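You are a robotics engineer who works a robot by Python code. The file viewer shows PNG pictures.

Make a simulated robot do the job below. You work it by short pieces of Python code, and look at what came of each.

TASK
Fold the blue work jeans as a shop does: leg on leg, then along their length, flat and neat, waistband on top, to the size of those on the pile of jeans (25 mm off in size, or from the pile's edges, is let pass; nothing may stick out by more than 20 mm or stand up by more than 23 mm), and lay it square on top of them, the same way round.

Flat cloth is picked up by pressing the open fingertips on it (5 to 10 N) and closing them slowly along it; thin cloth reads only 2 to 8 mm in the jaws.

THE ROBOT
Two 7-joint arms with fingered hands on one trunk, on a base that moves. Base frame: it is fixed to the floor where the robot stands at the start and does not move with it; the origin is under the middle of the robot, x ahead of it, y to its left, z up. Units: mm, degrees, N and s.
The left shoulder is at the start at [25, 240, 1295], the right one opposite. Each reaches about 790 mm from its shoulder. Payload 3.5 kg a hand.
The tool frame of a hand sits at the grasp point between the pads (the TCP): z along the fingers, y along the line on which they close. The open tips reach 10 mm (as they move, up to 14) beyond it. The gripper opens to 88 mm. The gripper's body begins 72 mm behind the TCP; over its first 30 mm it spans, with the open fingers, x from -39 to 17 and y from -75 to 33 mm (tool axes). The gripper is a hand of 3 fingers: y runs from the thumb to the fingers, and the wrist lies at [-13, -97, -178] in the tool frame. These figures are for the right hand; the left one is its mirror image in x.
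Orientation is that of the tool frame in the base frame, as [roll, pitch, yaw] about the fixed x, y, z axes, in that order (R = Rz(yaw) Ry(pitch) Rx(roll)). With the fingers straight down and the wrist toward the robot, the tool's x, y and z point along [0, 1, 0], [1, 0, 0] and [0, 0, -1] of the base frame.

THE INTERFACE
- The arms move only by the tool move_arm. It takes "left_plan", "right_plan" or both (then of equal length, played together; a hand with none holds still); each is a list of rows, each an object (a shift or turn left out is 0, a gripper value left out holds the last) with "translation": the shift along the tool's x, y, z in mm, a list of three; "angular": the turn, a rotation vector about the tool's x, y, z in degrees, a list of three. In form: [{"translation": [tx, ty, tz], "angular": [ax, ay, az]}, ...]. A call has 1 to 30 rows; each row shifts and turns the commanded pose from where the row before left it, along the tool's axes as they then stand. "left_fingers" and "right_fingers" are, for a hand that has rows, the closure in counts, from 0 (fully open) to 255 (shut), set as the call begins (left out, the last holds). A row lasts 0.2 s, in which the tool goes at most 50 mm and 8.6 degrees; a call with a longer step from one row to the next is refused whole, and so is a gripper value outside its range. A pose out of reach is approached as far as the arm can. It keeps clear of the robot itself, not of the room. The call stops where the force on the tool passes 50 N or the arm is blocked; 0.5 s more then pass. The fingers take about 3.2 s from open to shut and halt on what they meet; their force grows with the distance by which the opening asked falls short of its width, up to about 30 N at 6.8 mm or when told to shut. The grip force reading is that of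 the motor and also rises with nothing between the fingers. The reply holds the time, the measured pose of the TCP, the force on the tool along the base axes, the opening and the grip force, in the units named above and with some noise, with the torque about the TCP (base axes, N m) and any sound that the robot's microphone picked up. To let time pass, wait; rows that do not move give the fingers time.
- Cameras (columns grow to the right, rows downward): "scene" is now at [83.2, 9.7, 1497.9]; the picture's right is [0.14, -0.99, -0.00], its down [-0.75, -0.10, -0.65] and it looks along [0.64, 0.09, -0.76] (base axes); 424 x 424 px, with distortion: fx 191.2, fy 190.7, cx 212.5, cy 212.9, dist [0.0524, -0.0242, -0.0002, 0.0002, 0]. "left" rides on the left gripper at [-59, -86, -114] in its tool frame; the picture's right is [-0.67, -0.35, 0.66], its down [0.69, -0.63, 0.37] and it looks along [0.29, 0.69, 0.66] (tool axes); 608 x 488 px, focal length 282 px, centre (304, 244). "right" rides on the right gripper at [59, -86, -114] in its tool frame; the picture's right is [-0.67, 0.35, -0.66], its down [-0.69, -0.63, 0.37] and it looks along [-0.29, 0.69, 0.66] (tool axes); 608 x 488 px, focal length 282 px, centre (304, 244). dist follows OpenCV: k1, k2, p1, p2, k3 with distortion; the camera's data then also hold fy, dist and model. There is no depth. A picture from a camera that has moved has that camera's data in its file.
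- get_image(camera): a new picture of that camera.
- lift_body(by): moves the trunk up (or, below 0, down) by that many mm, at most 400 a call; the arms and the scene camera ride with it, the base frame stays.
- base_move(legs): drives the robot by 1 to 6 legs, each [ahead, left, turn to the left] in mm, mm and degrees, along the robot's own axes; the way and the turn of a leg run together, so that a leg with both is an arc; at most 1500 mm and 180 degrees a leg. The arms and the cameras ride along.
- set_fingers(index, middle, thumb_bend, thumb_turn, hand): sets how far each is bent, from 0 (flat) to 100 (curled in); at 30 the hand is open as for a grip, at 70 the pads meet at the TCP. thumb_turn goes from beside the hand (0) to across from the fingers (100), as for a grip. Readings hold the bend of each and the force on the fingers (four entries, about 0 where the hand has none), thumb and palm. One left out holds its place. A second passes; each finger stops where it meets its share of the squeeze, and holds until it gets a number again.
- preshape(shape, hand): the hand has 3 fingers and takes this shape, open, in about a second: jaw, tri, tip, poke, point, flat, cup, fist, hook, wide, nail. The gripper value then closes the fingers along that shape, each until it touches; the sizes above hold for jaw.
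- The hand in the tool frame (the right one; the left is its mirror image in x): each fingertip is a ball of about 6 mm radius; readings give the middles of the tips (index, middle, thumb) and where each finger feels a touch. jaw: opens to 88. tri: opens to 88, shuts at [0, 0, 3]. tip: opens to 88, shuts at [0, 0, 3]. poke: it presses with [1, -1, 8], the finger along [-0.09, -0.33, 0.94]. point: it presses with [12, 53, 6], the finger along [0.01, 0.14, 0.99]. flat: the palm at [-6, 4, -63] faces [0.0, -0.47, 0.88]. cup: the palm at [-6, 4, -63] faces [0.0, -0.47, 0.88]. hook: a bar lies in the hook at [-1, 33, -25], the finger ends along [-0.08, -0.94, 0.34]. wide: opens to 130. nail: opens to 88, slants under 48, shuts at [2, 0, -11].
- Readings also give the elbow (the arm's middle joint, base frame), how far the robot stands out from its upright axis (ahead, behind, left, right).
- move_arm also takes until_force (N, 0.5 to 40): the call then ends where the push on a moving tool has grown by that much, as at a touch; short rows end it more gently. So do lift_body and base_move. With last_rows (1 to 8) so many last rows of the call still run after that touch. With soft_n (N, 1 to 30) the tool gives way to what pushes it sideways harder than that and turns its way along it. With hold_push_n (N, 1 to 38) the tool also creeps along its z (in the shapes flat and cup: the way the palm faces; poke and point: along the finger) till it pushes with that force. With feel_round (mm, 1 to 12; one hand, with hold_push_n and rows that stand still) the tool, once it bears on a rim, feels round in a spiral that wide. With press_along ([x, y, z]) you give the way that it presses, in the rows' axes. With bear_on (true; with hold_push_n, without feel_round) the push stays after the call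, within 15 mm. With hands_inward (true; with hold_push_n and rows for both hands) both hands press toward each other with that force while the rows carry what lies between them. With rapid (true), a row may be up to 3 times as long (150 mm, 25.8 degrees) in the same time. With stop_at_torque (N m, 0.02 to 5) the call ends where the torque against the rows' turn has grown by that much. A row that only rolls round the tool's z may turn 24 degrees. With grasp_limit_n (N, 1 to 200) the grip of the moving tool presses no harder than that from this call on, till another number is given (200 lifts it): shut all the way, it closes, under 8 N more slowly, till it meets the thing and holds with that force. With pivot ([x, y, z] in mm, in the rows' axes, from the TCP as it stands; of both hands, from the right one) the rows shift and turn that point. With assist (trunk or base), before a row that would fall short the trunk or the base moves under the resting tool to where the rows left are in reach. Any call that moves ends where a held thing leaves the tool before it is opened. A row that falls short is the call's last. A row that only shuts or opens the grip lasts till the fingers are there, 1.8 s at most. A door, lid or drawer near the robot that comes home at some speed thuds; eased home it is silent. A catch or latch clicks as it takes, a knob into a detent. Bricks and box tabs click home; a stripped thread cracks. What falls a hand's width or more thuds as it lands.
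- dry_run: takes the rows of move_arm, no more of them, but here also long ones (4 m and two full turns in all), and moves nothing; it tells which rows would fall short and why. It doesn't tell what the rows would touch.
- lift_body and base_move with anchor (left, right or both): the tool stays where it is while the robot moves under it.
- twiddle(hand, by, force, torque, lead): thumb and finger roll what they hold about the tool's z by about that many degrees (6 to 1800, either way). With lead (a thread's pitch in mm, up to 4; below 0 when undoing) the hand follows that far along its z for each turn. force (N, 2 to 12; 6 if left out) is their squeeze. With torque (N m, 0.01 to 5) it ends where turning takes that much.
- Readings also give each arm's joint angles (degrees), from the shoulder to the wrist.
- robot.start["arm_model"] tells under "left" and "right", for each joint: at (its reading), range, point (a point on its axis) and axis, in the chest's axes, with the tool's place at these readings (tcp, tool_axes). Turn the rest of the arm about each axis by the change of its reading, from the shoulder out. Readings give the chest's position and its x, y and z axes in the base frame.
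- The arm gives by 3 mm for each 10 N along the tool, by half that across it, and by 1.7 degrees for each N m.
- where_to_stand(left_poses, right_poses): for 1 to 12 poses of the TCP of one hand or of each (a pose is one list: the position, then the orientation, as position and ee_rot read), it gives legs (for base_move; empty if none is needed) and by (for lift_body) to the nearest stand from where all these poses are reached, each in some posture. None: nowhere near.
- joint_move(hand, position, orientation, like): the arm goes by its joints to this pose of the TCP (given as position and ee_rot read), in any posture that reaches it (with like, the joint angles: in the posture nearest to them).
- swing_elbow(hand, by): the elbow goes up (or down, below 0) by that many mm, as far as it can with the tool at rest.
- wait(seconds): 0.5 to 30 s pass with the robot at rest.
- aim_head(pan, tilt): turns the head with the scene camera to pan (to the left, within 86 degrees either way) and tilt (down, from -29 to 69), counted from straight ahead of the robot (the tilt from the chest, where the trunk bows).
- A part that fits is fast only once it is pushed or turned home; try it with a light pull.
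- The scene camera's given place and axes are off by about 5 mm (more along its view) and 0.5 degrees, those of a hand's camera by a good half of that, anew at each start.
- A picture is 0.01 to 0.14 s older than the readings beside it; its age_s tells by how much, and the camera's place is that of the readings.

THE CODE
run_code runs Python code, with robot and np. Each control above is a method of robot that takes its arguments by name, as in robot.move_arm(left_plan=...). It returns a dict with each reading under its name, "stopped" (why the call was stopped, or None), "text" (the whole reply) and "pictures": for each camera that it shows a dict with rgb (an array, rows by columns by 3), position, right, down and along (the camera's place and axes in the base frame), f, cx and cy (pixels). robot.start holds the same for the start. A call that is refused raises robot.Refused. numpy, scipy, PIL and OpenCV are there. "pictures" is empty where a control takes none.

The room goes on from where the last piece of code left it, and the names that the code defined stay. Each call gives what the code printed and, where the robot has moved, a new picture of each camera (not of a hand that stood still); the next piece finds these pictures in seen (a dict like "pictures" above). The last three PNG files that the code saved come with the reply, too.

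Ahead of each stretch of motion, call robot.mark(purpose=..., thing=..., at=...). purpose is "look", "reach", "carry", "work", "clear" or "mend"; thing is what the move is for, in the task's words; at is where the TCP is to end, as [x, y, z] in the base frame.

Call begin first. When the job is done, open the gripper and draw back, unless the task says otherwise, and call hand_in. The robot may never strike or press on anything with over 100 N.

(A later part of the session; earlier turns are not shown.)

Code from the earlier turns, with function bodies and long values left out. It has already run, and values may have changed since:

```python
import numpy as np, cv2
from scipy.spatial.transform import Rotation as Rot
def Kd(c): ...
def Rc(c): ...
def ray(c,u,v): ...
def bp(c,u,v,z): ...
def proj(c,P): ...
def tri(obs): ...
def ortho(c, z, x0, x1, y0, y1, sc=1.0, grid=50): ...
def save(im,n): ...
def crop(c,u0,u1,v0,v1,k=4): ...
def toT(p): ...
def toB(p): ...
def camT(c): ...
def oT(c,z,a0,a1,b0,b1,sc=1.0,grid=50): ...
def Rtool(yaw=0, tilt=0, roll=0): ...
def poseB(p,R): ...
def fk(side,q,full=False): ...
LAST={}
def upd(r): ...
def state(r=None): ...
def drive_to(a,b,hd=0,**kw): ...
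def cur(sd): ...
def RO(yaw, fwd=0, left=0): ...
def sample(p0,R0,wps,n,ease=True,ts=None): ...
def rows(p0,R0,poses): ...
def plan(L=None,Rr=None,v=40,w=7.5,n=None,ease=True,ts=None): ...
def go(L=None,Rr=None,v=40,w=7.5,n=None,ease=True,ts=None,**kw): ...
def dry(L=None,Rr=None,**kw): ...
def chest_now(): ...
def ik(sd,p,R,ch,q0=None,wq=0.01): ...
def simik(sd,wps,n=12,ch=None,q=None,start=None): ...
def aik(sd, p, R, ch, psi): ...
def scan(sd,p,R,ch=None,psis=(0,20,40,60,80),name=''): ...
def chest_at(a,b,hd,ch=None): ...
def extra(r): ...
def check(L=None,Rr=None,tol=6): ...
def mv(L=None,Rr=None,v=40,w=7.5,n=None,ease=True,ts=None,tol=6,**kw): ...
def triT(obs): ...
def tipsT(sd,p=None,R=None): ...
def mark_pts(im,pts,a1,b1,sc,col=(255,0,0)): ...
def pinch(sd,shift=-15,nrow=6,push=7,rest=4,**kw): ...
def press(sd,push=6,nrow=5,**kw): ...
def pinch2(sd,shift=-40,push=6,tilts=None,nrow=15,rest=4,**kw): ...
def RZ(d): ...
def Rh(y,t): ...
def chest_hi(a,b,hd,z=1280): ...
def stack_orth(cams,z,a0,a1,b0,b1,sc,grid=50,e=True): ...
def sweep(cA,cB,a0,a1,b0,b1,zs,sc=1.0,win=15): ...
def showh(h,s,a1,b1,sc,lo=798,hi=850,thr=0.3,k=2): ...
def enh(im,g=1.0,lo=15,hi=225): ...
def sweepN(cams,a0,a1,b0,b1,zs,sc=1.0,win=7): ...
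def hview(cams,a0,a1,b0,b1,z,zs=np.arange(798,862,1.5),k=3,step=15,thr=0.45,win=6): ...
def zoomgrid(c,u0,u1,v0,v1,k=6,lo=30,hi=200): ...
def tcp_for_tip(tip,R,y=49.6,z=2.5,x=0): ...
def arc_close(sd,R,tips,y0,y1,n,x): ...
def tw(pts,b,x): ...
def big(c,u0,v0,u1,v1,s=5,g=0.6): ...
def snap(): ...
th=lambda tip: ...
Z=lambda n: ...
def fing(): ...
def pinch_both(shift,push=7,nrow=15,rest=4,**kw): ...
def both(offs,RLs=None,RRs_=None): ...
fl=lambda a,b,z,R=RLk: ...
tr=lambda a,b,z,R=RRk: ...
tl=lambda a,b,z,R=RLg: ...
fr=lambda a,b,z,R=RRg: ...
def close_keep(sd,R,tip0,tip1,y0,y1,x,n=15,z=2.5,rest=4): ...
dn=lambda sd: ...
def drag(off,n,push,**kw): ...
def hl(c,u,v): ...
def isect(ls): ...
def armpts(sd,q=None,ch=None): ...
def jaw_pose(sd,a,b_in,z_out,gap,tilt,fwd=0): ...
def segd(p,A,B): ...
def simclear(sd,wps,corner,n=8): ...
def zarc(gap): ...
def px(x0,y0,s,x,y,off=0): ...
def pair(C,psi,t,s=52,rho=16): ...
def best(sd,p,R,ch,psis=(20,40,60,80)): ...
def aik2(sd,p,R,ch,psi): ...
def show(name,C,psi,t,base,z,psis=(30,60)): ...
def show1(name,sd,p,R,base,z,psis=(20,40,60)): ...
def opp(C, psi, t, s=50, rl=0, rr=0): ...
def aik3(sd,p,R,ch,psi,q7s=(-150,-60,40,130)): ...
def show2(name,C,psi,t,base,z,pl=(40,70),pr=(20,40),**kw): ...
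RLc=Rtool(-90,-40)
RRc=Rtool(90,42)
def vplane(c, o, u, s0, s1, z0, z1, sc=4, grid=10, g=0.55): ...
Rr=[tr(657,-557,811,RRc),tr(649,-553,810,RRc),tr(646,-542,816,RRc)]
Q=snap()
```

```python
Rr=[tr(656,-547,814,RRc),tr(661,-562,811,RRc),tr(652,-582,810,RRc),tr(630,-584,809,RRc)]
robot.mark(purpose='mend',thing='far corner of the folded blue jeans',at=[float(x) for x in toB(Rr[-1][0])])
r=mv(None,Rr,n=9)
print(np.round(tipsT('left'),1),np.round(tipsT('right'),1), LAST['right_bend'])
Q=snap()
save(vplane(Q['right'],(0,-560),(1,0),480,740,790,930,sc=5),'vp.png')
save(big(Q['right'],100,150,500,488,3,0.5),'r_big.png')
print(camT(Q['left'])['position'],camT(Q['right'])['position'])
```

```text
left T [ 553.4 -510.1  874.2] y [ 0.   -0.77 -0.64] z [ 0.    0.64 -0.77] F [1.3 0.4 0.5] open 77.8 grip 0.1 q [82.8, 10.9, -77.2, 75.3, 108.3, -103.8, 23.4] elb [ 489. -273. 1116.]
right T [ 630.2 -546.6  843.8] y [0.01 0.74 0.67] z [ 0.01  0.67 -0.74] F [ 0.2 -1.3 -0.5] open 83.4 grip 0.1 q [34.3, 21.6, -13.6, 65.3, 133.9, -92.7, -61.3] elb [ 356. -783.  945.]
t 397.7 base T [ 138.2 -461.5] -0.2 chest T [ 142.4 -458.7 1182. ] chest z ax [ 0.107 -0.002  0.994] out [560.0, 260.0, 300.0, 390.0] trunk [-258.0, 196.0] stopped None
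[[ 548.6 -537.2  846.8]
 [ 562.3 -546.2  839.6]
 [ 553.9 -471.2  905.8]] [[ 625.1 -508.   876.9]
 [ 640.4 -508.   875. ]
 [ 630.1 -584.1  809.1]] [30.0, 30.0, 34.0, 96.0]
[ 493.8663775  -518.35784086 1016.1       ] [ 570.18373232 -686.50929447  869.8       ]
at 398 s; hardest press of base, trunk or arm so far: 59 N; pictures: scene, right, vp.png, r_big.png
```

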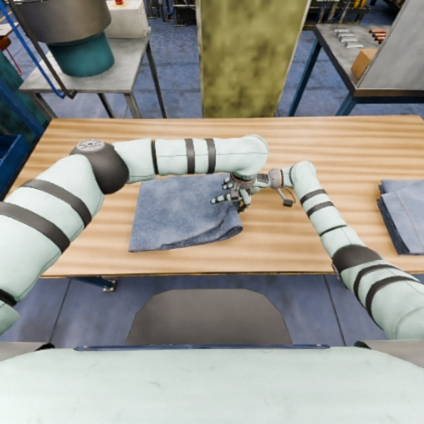

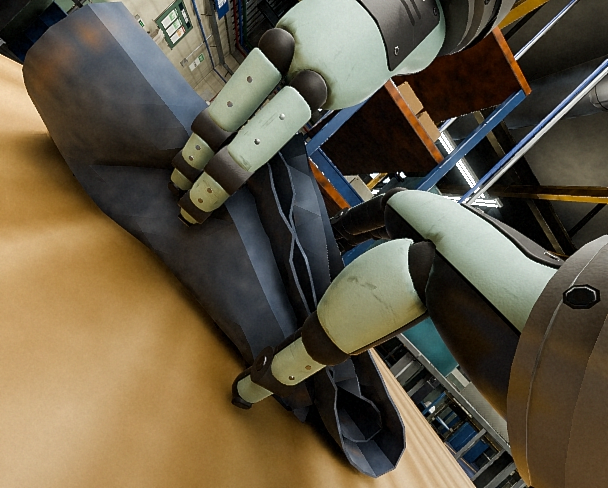

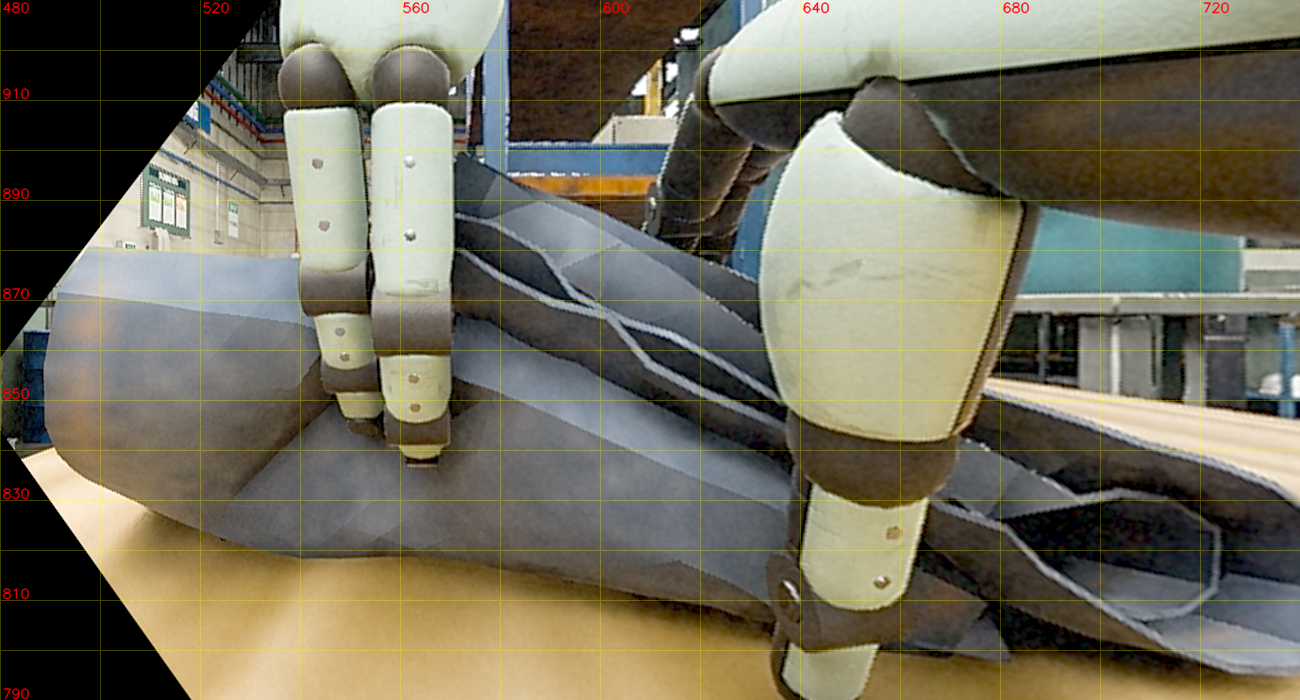

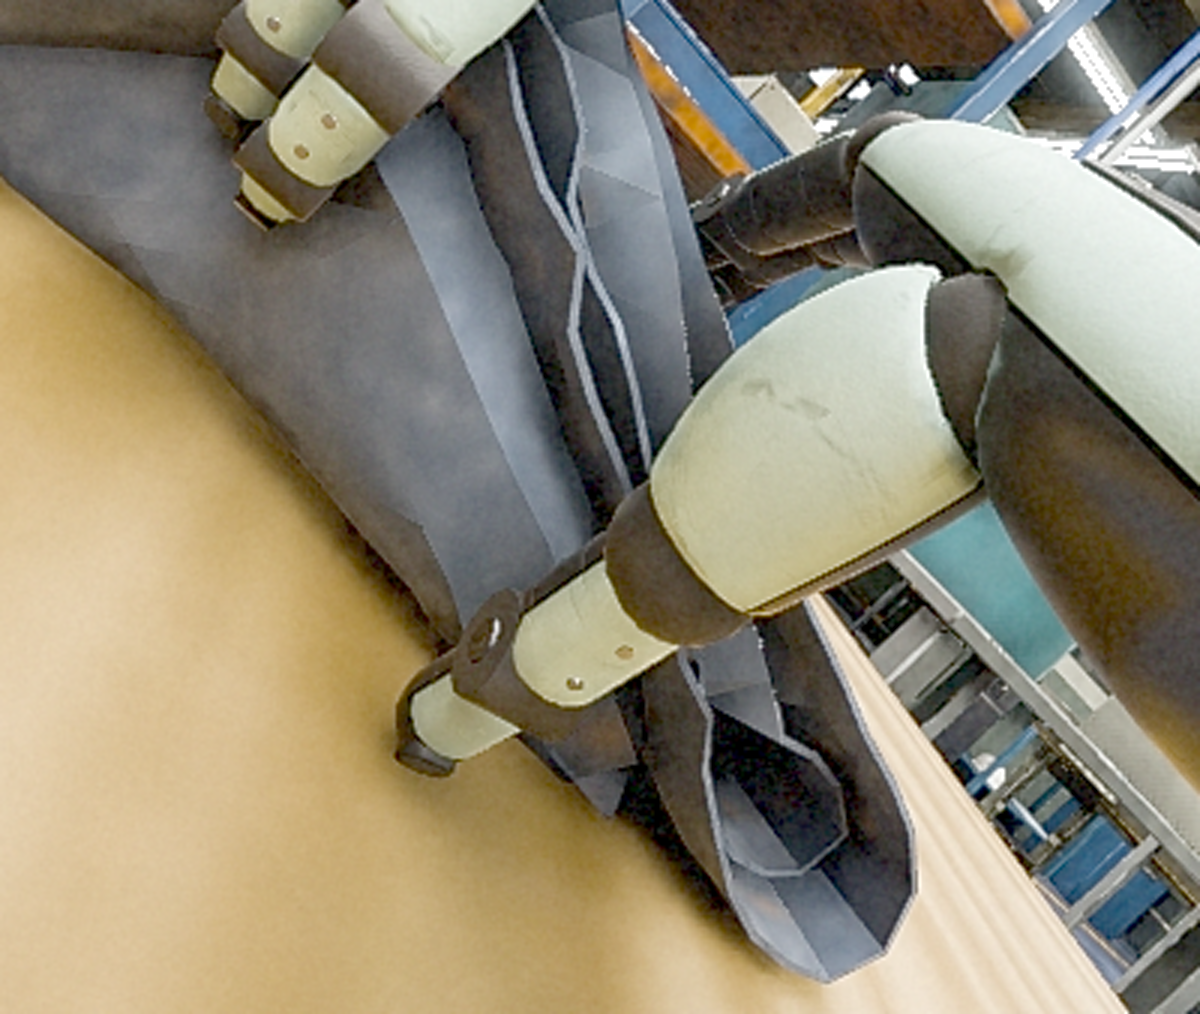

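```python
RR8=Rot.from_euler('y',10,degrees=True).as_matrix()@RRc
RR4=Rot.from_euler('y',6,degrees=True).as_matrix()@RRc
Rr=[tr(617,-566,808.3,RR8),tr(618,-550,808.5,RR8),tr(632,-546,812,RR4),tr(649,-545,822,RRc)]
robot.mark(purpose='reach',thing='waistband end of the folded blue jeans',at=[float(x) for x in toB(Rr[-1][0])])
r=mv(None,Rr,n=11)
print(np.round(tipsT('left'),1),np.round(tipsT('right'),1), LAST['right_bend'])
Q=snap()
save(vplane(Q['right'],(0,-547),(1,0),480,740,790,930,sc=5),'vp.png')
save(oT(Q['left'],870,440,760,-620,-420,3.5,20),'o.png')
print(camT(Q['left'])['position'],camT(Q['right'])['position'])
```

```text
left T [ 553.3 -510.1  874.2] y [ 0.   -0.77 -0.64] z [ 0.    0.64 -0.77] F [1.1 0.5 0.9] open 77.6 grip 0.0 q [82.8, 10.9, -77.2, 75.3, 108.3, -103.8, 23.4] elb [ 489. -273. 1116.]
right T [ 648.8 -508.2  856. ] y [0.   0.74 0.67] z [-0.01  0.67 -0.74] F [-1.5 -1.4 -2.4] open 80.2 grip 0.0 q [39.5, 17.9, -15.0, 60.9, 131.2, -90.4, -61.1] elb [ 380. -758.  955.]
t 400.6 base T [ 138.2 -461.5] -0.2 chest T [ 142.4 -458.6 1182. ] chest z ax [ 0.107 -0.002  0.994] out [580.0, 260.0, 300.0, 370.0] trunk [-258.0, 196.0] stopped None
[[ 549.  -538.5  846.2]
 [ 562.2 -546.2  839.6]
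 [ 553.8 -471.2  905.8]] [[ 643.5 -469.7  889.1]
 [ 658.8 -469.5  887.1]
 [ 648.7 -543.8  822.7]] [30.0, 30.0, 38.0, 96.0]
[ 493.67005206 -518.31967906 1016.3       ] [ 590.84713633 -648.86034051  882.3       ]
at 401 s; hardest press of base, trunk or arm so far: 59 N; pictures: scene, right, vp.png, o.png
```

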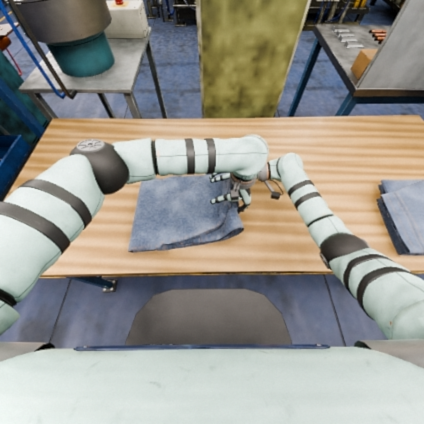

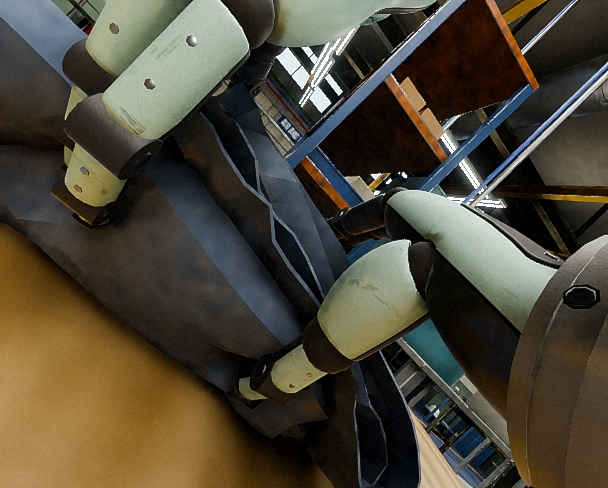

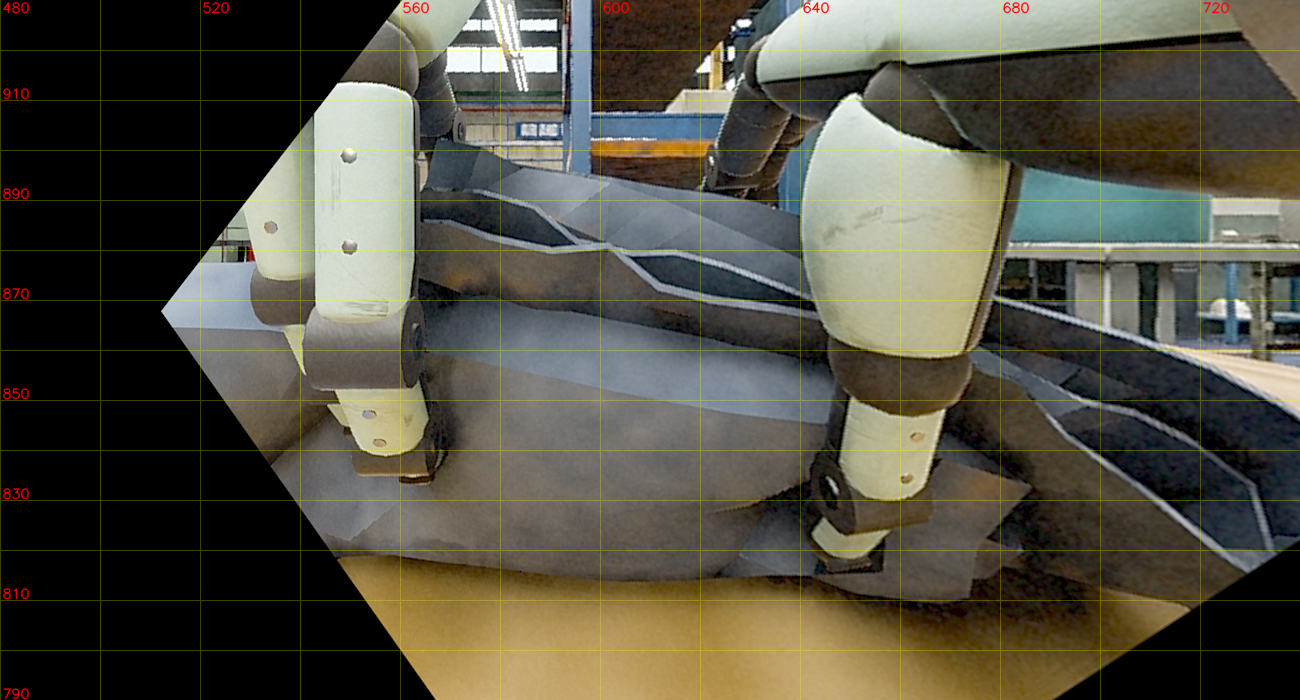

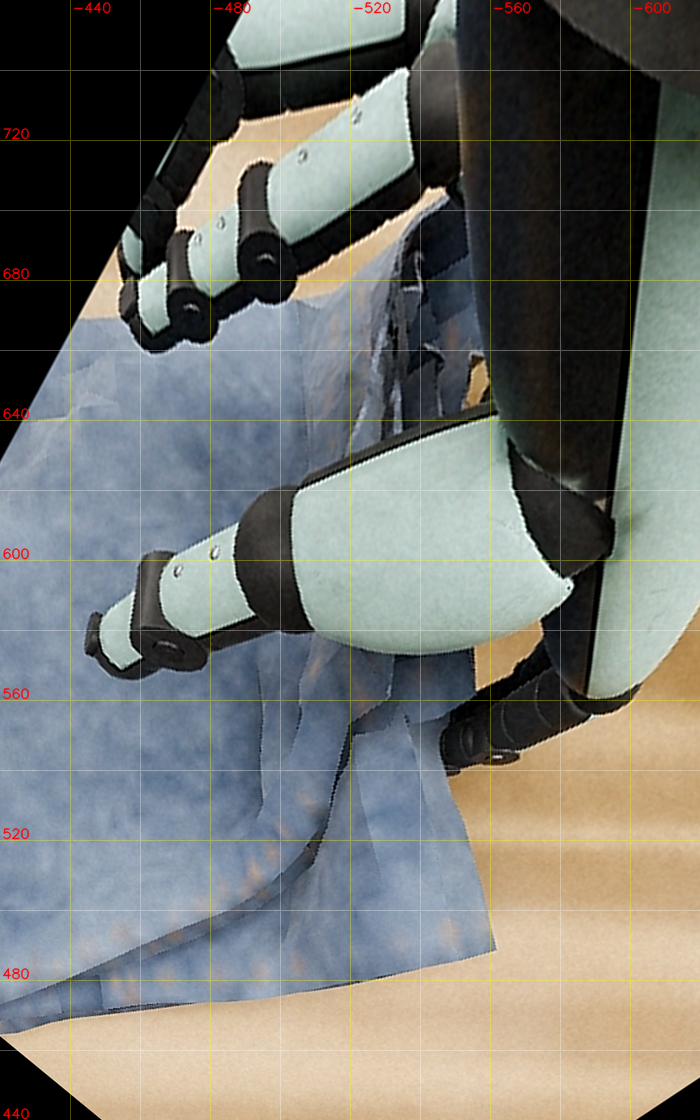

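```python
pl=close_keep('right',RRc,(649,-545,822),(648,-543,828),-50,-14,0.3,n=14,z=2.5,rest=5)
robot.mark(purpose='reach',thing='waistband end of the folded blue jeans',at=[float(x) for x in toB(tcp_for_tip((648,-543,828),RRc,-14,2.5,0.3))])
print(robot.dry_run(right_plan=pl)['text'][:200])
r=upd(robot.move_arm(right_plan=pl,right_fingers=255,grasp_limit_n=22)); extra(r); state()
print(np.round(tipsT('left'),1),np.round(tipsT('right'),1), LAST['right_bend'],LAST['right_finger forces'])
Q=snap()
save(vplane(Q['right'],(0,-547),(1,0),480,740,790,930,sc=5),'vp.png')
save(oT(Q['left'],870,440,760,-620,-420,3.5,20),'o.png')
print(camT(Q['left'])['position'],camT(Q['right'])['position'])
```

```text
every row is in reach
right fingertips at the last pose, as now bent (base frame): [[726.0, -364.0, 871.0], [740.0, -361.0, 870.0], [745.0, -436.0, 806.0]]
left T [ 553.4 -510.1  874.2] y [ 0.   -0.77 -0.64] z [ 0.    0.64 -0.77] F [1.5 0.1 0.8] open 78.6 grip 0.0 q [82.8, 10.9, -77.2, 75.3, 108.3, -103.8, 23.4] elb [ 489. -273. 1116.]
right T [ 648.1 -534.2  839. ] y [-0.    0.74  0.67] z [ 0.    0.67 -0.74] F [-1.  -0.6 -1. ] open 3.0 grip 22.4 q [38.9, 19.3, -13.8, 57.4, 133.5, -93.8, -63.9] elb [ 378. -766.  955.]
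t 405.1 base T [ 138.2 -461.5] -0.2 chest T [ 142.3 -458.5 1182. ] chest z ax [ 0.107 -0.002  0.994] out [580.0, 260.0, 300.0, 380.0] trunk [-258.0, 196.0] stopped None
[[ 548.4 -536.7  844.9]
 [ 562.3 -546.2  839.6]
 [ 553.9 -471.2  905.8]] [[ 641.9 -528.   839.6]
 [ 652.9 -526.8  839.8]
 [ 647.1 -544.3  826.4]] [70.0, 69.0, 63.0, 100.0] [0.0, 0.0, 0.0, 0.0, 0.0, 0.0]
[ 493.67005206 -518.31967906 1016.3       ] [ 589.92709659 -674.55690695  865.8       ]
at 405 s; hardest press of base, trunk or arm so far: 59 N; pictures: scene, right, vp.png, o.png
```

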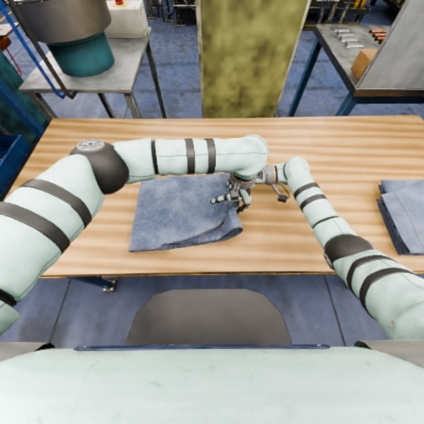

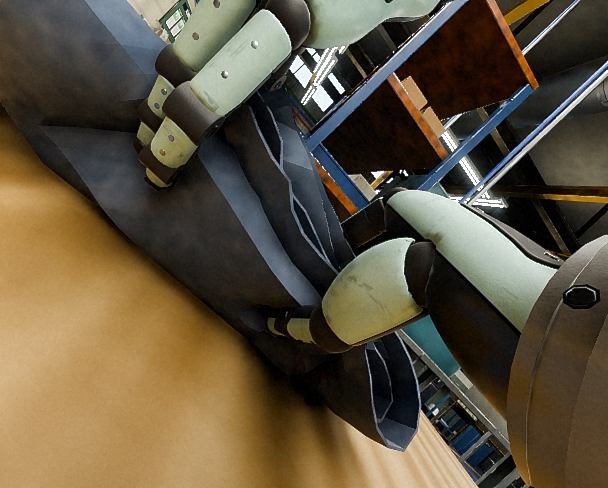

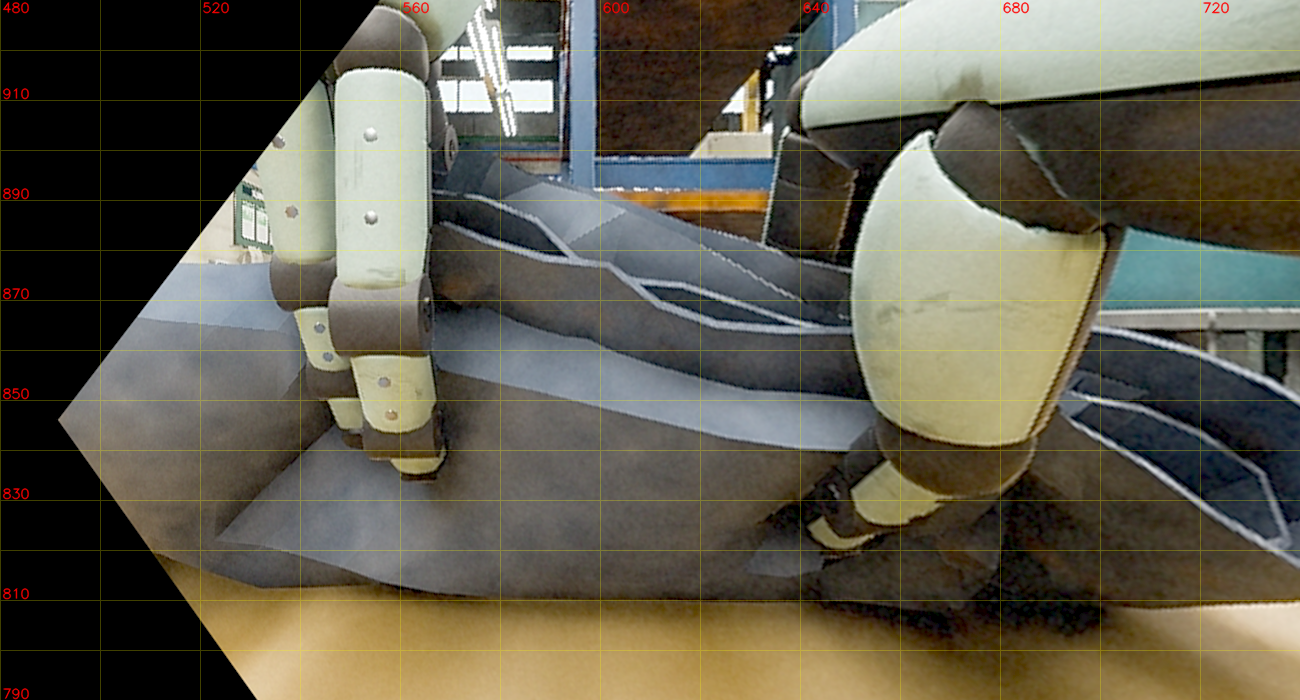

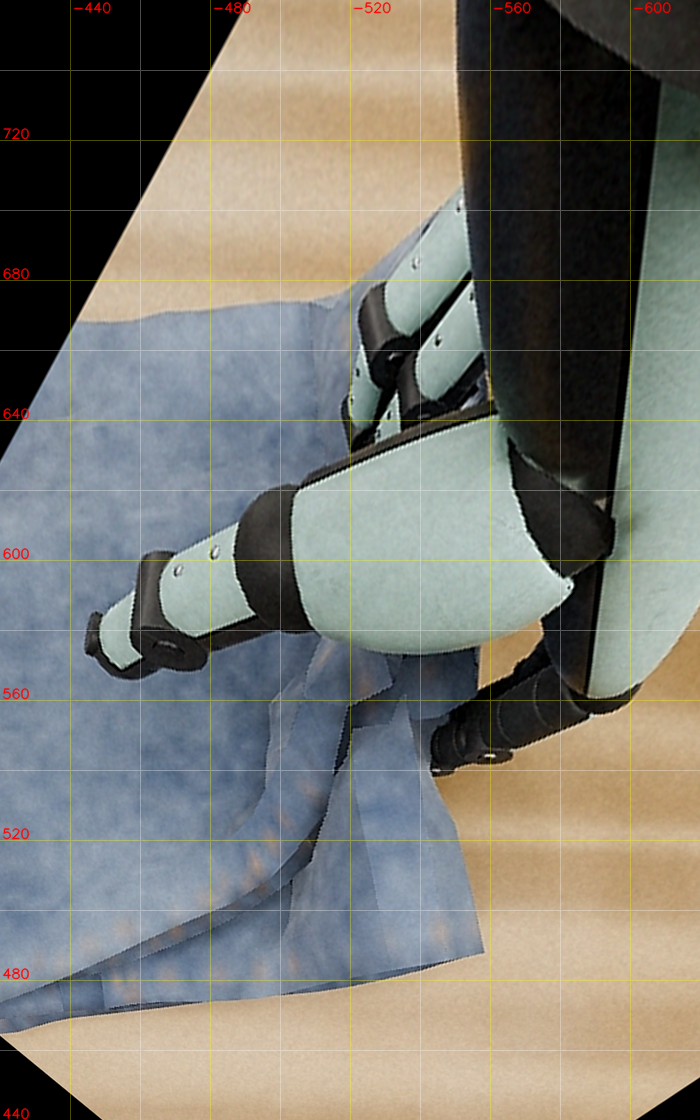

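```python
pR,_=cur('right')
Rr=[(pR+[-1,4,20],RRc),(pR+[-3,11,46],RRc)]
L=[fl(557,-549,837,RLc),fl(563,-550,834,RLc)]
robot.mark(purpose='carry',thing='folded blue jeans',at=[float(x) for x in toB(Rr[-1][0])])
r=mv(L,Rr,n=8,ts=[0,.5,1])
print(np.round(tipsT('left'),1),np.round(tipsT('right'),1), LAST['right_bend'])
Q=snap()
save(vplane(Q['right'],(0,-535),(1,0),460,740,790,950,sc=4.5),'vp.png')
save(oT(Q['left'],880,440,760,-620,-420,3.5,20),'o.png')
print(camT(Q['left'])['position'],camT(Q['right'])['position'])
```

```text
left T [ 560.5 -513.9  868. ] y [-0.   -0.77 -0.64] z [ 0.    0.64 -0.77] F [-0.1 -1.3  0.8] open 78.7 grip 0.1 q [82.4, 9.3, -77.0, 71.7, 107.6, -103.3, 21.1] elb [ 486. -281. 1112.]
right T [ 644.6 -523.7  884.5] y [-0.    0.75  0.67] z [ 0.    0.67 -0.75] F [-0.5 -0.5 -3.2] open 2.9 grip 22.2 q [38.3, 22.4, -16.0, 68.7, 132.9, -89.2, -56.3] elb [ 375. -781.  958.]
t 407.4 base T [ 138.2 -461.5] -0.2 chest T [ 142.6 -458.4 1182.1] chest z ax [ 0.107 -0.002  0.994] out [580.0, 260.0, 300.0, 390.0] trunk [-258.0, 196.0] stopped None
[[ 555.8 -542.3  839.7]
 [ 569.3 -550.   833.4]
 [ 561.1 -475.   899.6]] [[ 638.4 -517.5  885.1]
 [ 649.4 -516.4  885.3]
 [ 644.3 -533.7  871.5]] [70.0, 69.0, 63.0, 100.0]
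[ 501.02696614 -522.3983817  1010.3       ] [ 586.24266981 -664.16291833  911.2       ]
at 408 s; hardest press of base, trunk or arm so far: 59 N; pictures: scene, right, left, vp.png, o.png
```

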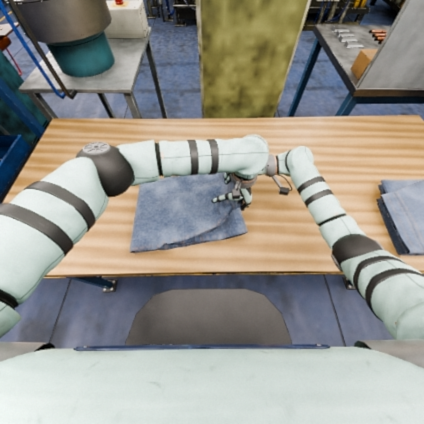

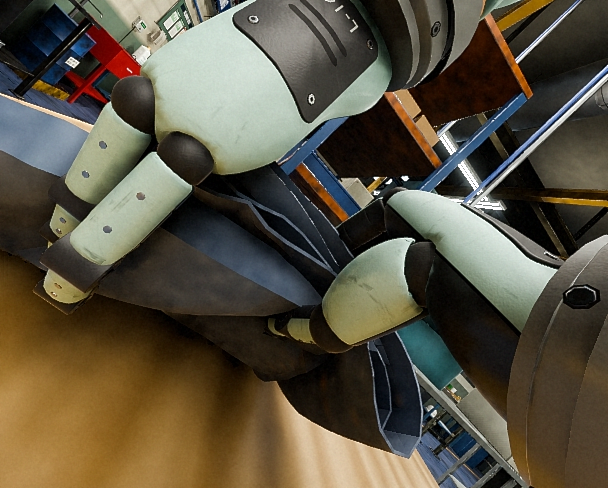

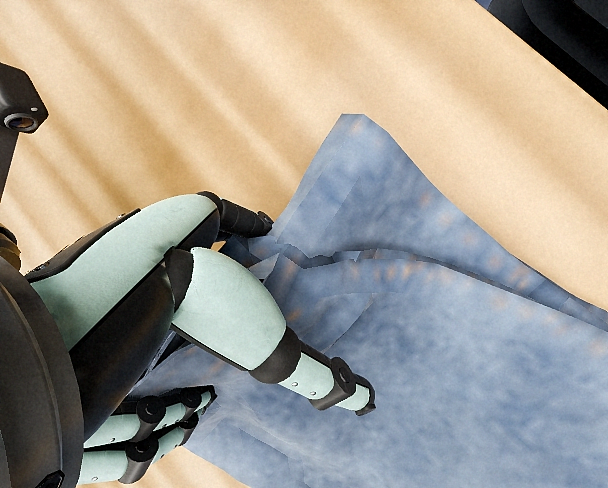

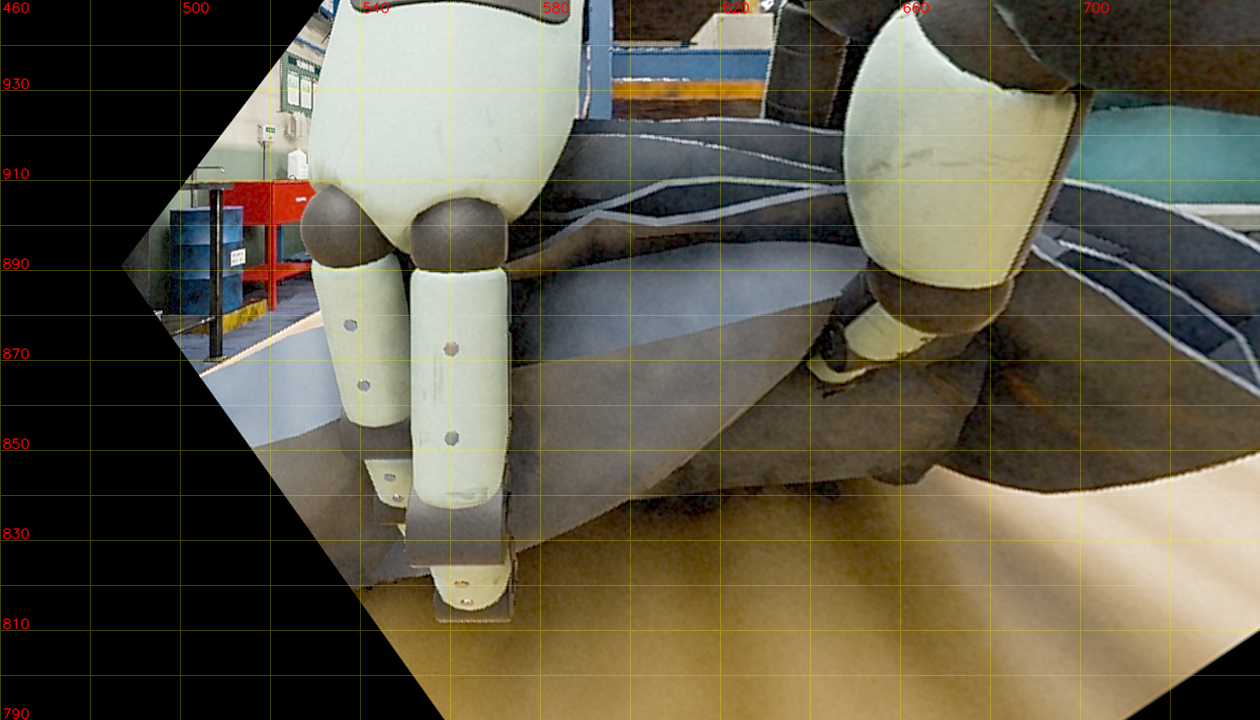

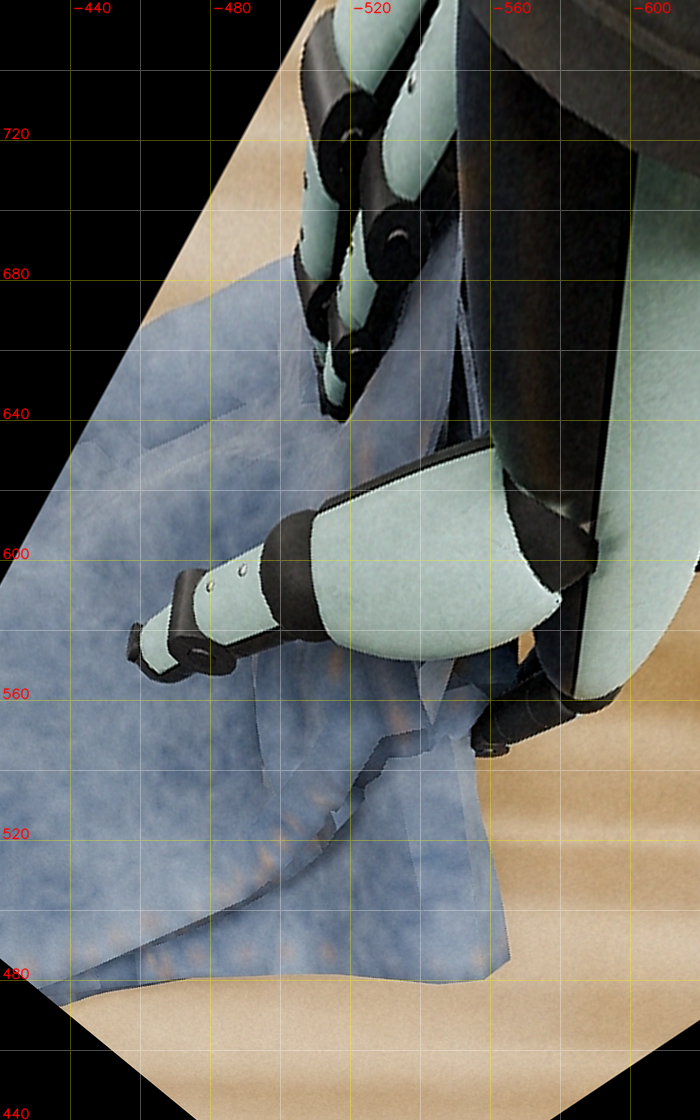

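```python
L=[fl(565,-543,848,RLc),fl(565,-534,870,RLc)]
robot.mark(purpose='reach',thing='waistband end of the folded blue jeans',at=[float(x) for x in toB(L[-1][0])])
r=mv(L,None,n=6)
print(np.round(tipsT('left'),1),np.round(tipsT('right'),1), LAST['left_bend'])
Q=snap()
save(vplane(Q['right'],(0,-535),(1,0),460,740,790,950,sc=4.5),'vp.png')
save(oT(Q['left'],900,440,760,-620,-420,3.5,20),'o.png')
print(camT(Q['left'])['position'],camT(Q['right'])['position'])
```

```text
left T [ 561.3 -497.3  904.8] y [ 0.   -0.77 -0.64] z [ 0.    0.64 -0.77] F [ 1.1 -0.2 -1.6] open 78.2 grip 0.2 q [85.6, 14.5, -76.0, 78.4, 112.8, -106.4, 24.5] elb [ 495. -260. 1136.]
right T [ 645.2 -523.5  885. ] y [-0.    0.75  0.67] z [ 0.    0.67 -0.75] F [-0.2 -0.6 -3.3] open 2.6 grip 21.4 q [38.4, 22.4, -16.0, 68.6, 133.0, -89.2, -56.2] elb [ 375. -781.  959.]
t 409.2 base T [ 138.2 -461.5] -0.2 chest T [ 142.8 -458.3 1182.1] chest z ax [ 0.107 -0.002  0.994] out [580.0, 260.0, 300.0, 390.0] trunk [-258.0, 196.0] stopped None
[[ 556.7 -525.7  876.5]
 [ 570.2 -533.5  870.2]
 [ 561.8 -458.5  936.4]] [[ 639.6 -516.9  886. ]
 [ 649.9 -516.2  885.8]
 [ 644.8 -533.5  872. ]] [38.0, 30.0, 36.0, 97.0]
[ 501.87941024 -505.95899792 1046.7       ] [ 586.8288879  -663.76750924  911.8       ]
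at 409 s; hardest press of base, trunk or arm so far: 59 N; pictures: scene, left, vp.png, o.png
```

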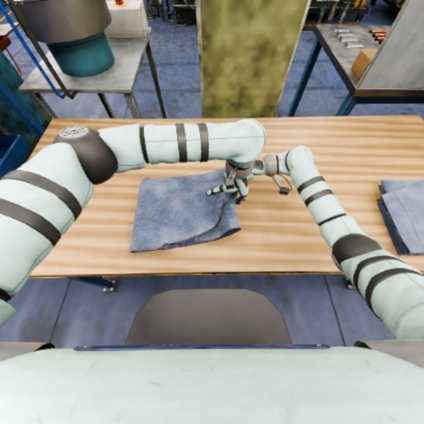

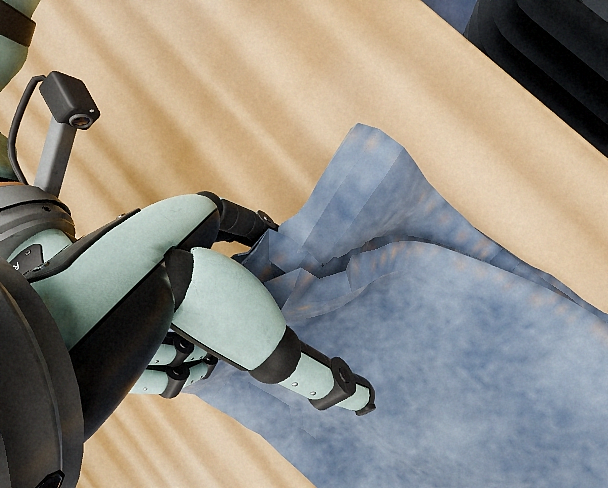

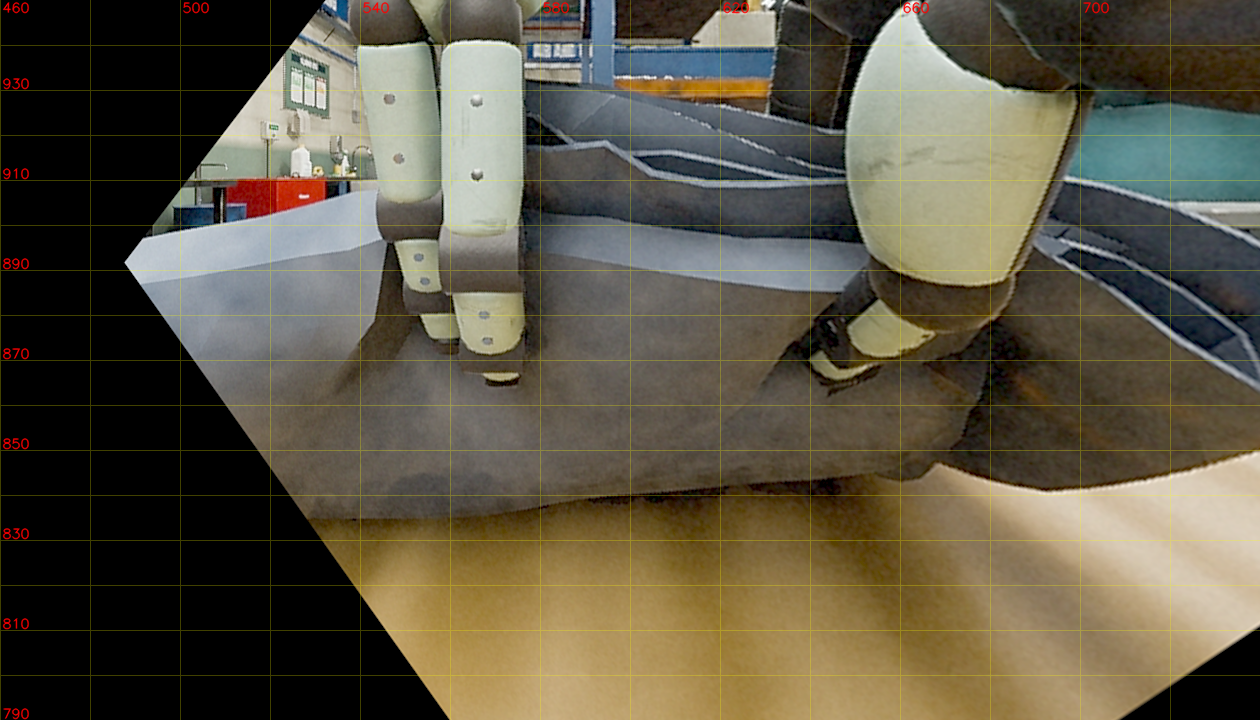

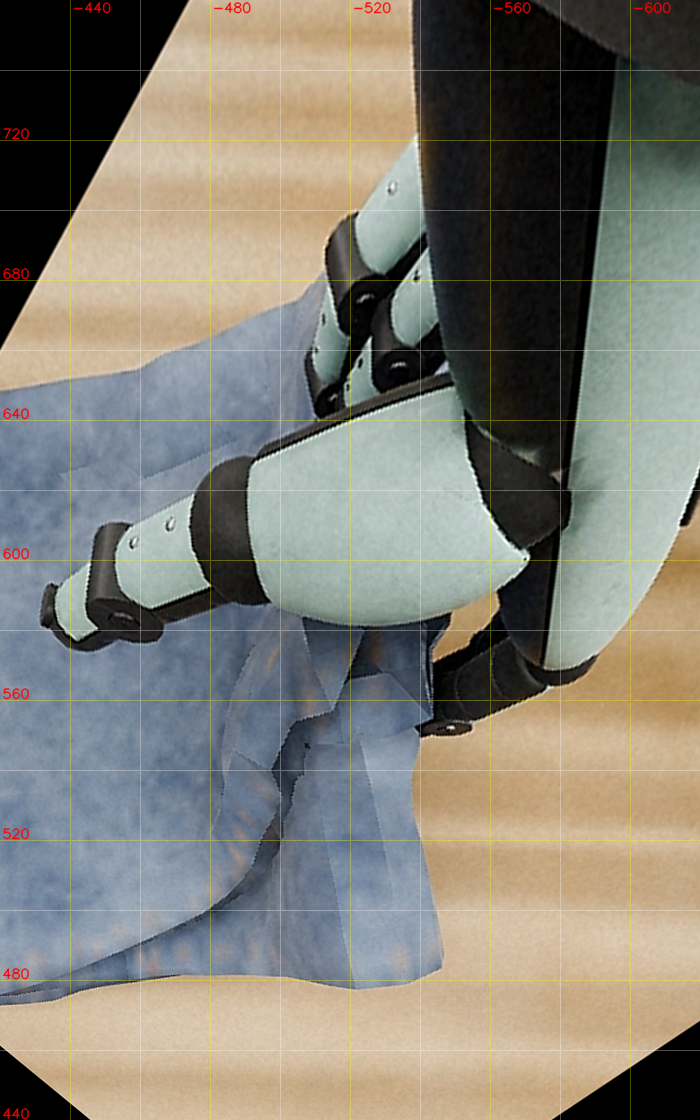

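```python
pl=close_keep('left',RLc,(565,-534,870),(565,-534,873),49.6,6,3,n=14,z=3,rest=5)
robot.mark(purpose='reach',thing='waistband end of the folded blue jeans',at=[float(x) for x in toB(tcp_for_tip((565,-534,873),RLc,6,3,3))])
print(robot.dry_run(left_plan=pl)['text'][:200])
r=upd(robot.move_arm(left_plan=pl,left_fingers=255,grasp_limit_n=22)); extra(r); state()
print(np.round(tipsT('left'),1),np.round(tipsT('right'),1), LAST['left_bend'],LAST['left_finger forces'])
Q=snap()
save(vplane(Q['right'],(0,-535),(1,0),460,740,790,950,sc=4.5),'vp.png')
save(oT(Q['left'],890,440,760,-620,-420,3.5,20),'o.png')
print(camT(Q['left'])['position'],camT(Q['right'])['position'])
```

```text
every row is in reach
left fingertips at the last pose, as now bent (base frame): [[654.0, -444.0, 850.0], [669.0, -449.0, 844.0], [646.0, -377.0, 910.0]]
left T [ 562.6 -532.5  879.2] y [ 0.   -0.76 -0.64] z [-0.01  0.64 -0.76] F [1.1 0.8 0.6] open 6.6 grip 21.7 q [84.8, 5.9, -76.4, 66.7, 109.8, -104.2, 20.6] elb [ 484. -301. 1120.]
right T [ 645.  -523.7  884.8] y [-0.    0.75  0.67] z [ 0.    0.67 -0.75] F [-0.6 -0.7 -3.5] open 2.6 grip 21.8 q [38.4, 22.3, -16.0, 68.6, 133.0, -89.2, -56.2] elb [ 375. -781.  959.]
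t 413.4 base T [ 138.2 -461.5] -0.2 chest T [ 142.7 -458.6 1182.1] chest z ax [ 0.107 -0.002  0.994] out [580.0, 260.0, 310.0, 390.0] trunk [-258.0, 196.0] stopped None
[[ 556.5 -534.5  874.1]
 [ 567.6 -533.2  874.2]
 [ 561.8 -517.1  888.2]] [[ 639.5 -517.1  885.8]
 [ 649.8 -516.4  885.6]
 [ 644.7 -533.7  871.8]] [70.0, 70.0, 60.0, 100.0] [0.1, 0.0, 0.0, 0.1, 0.1, 0.1]
[ 504.50471453 -541.71690302 1021.6       ] [ 586.7907261  -663.96383468  911.6       ]
at 414 s; hardest press of base, trunk or arm so far: 59 N; pictures: scene, left, vp.png, o.png
```

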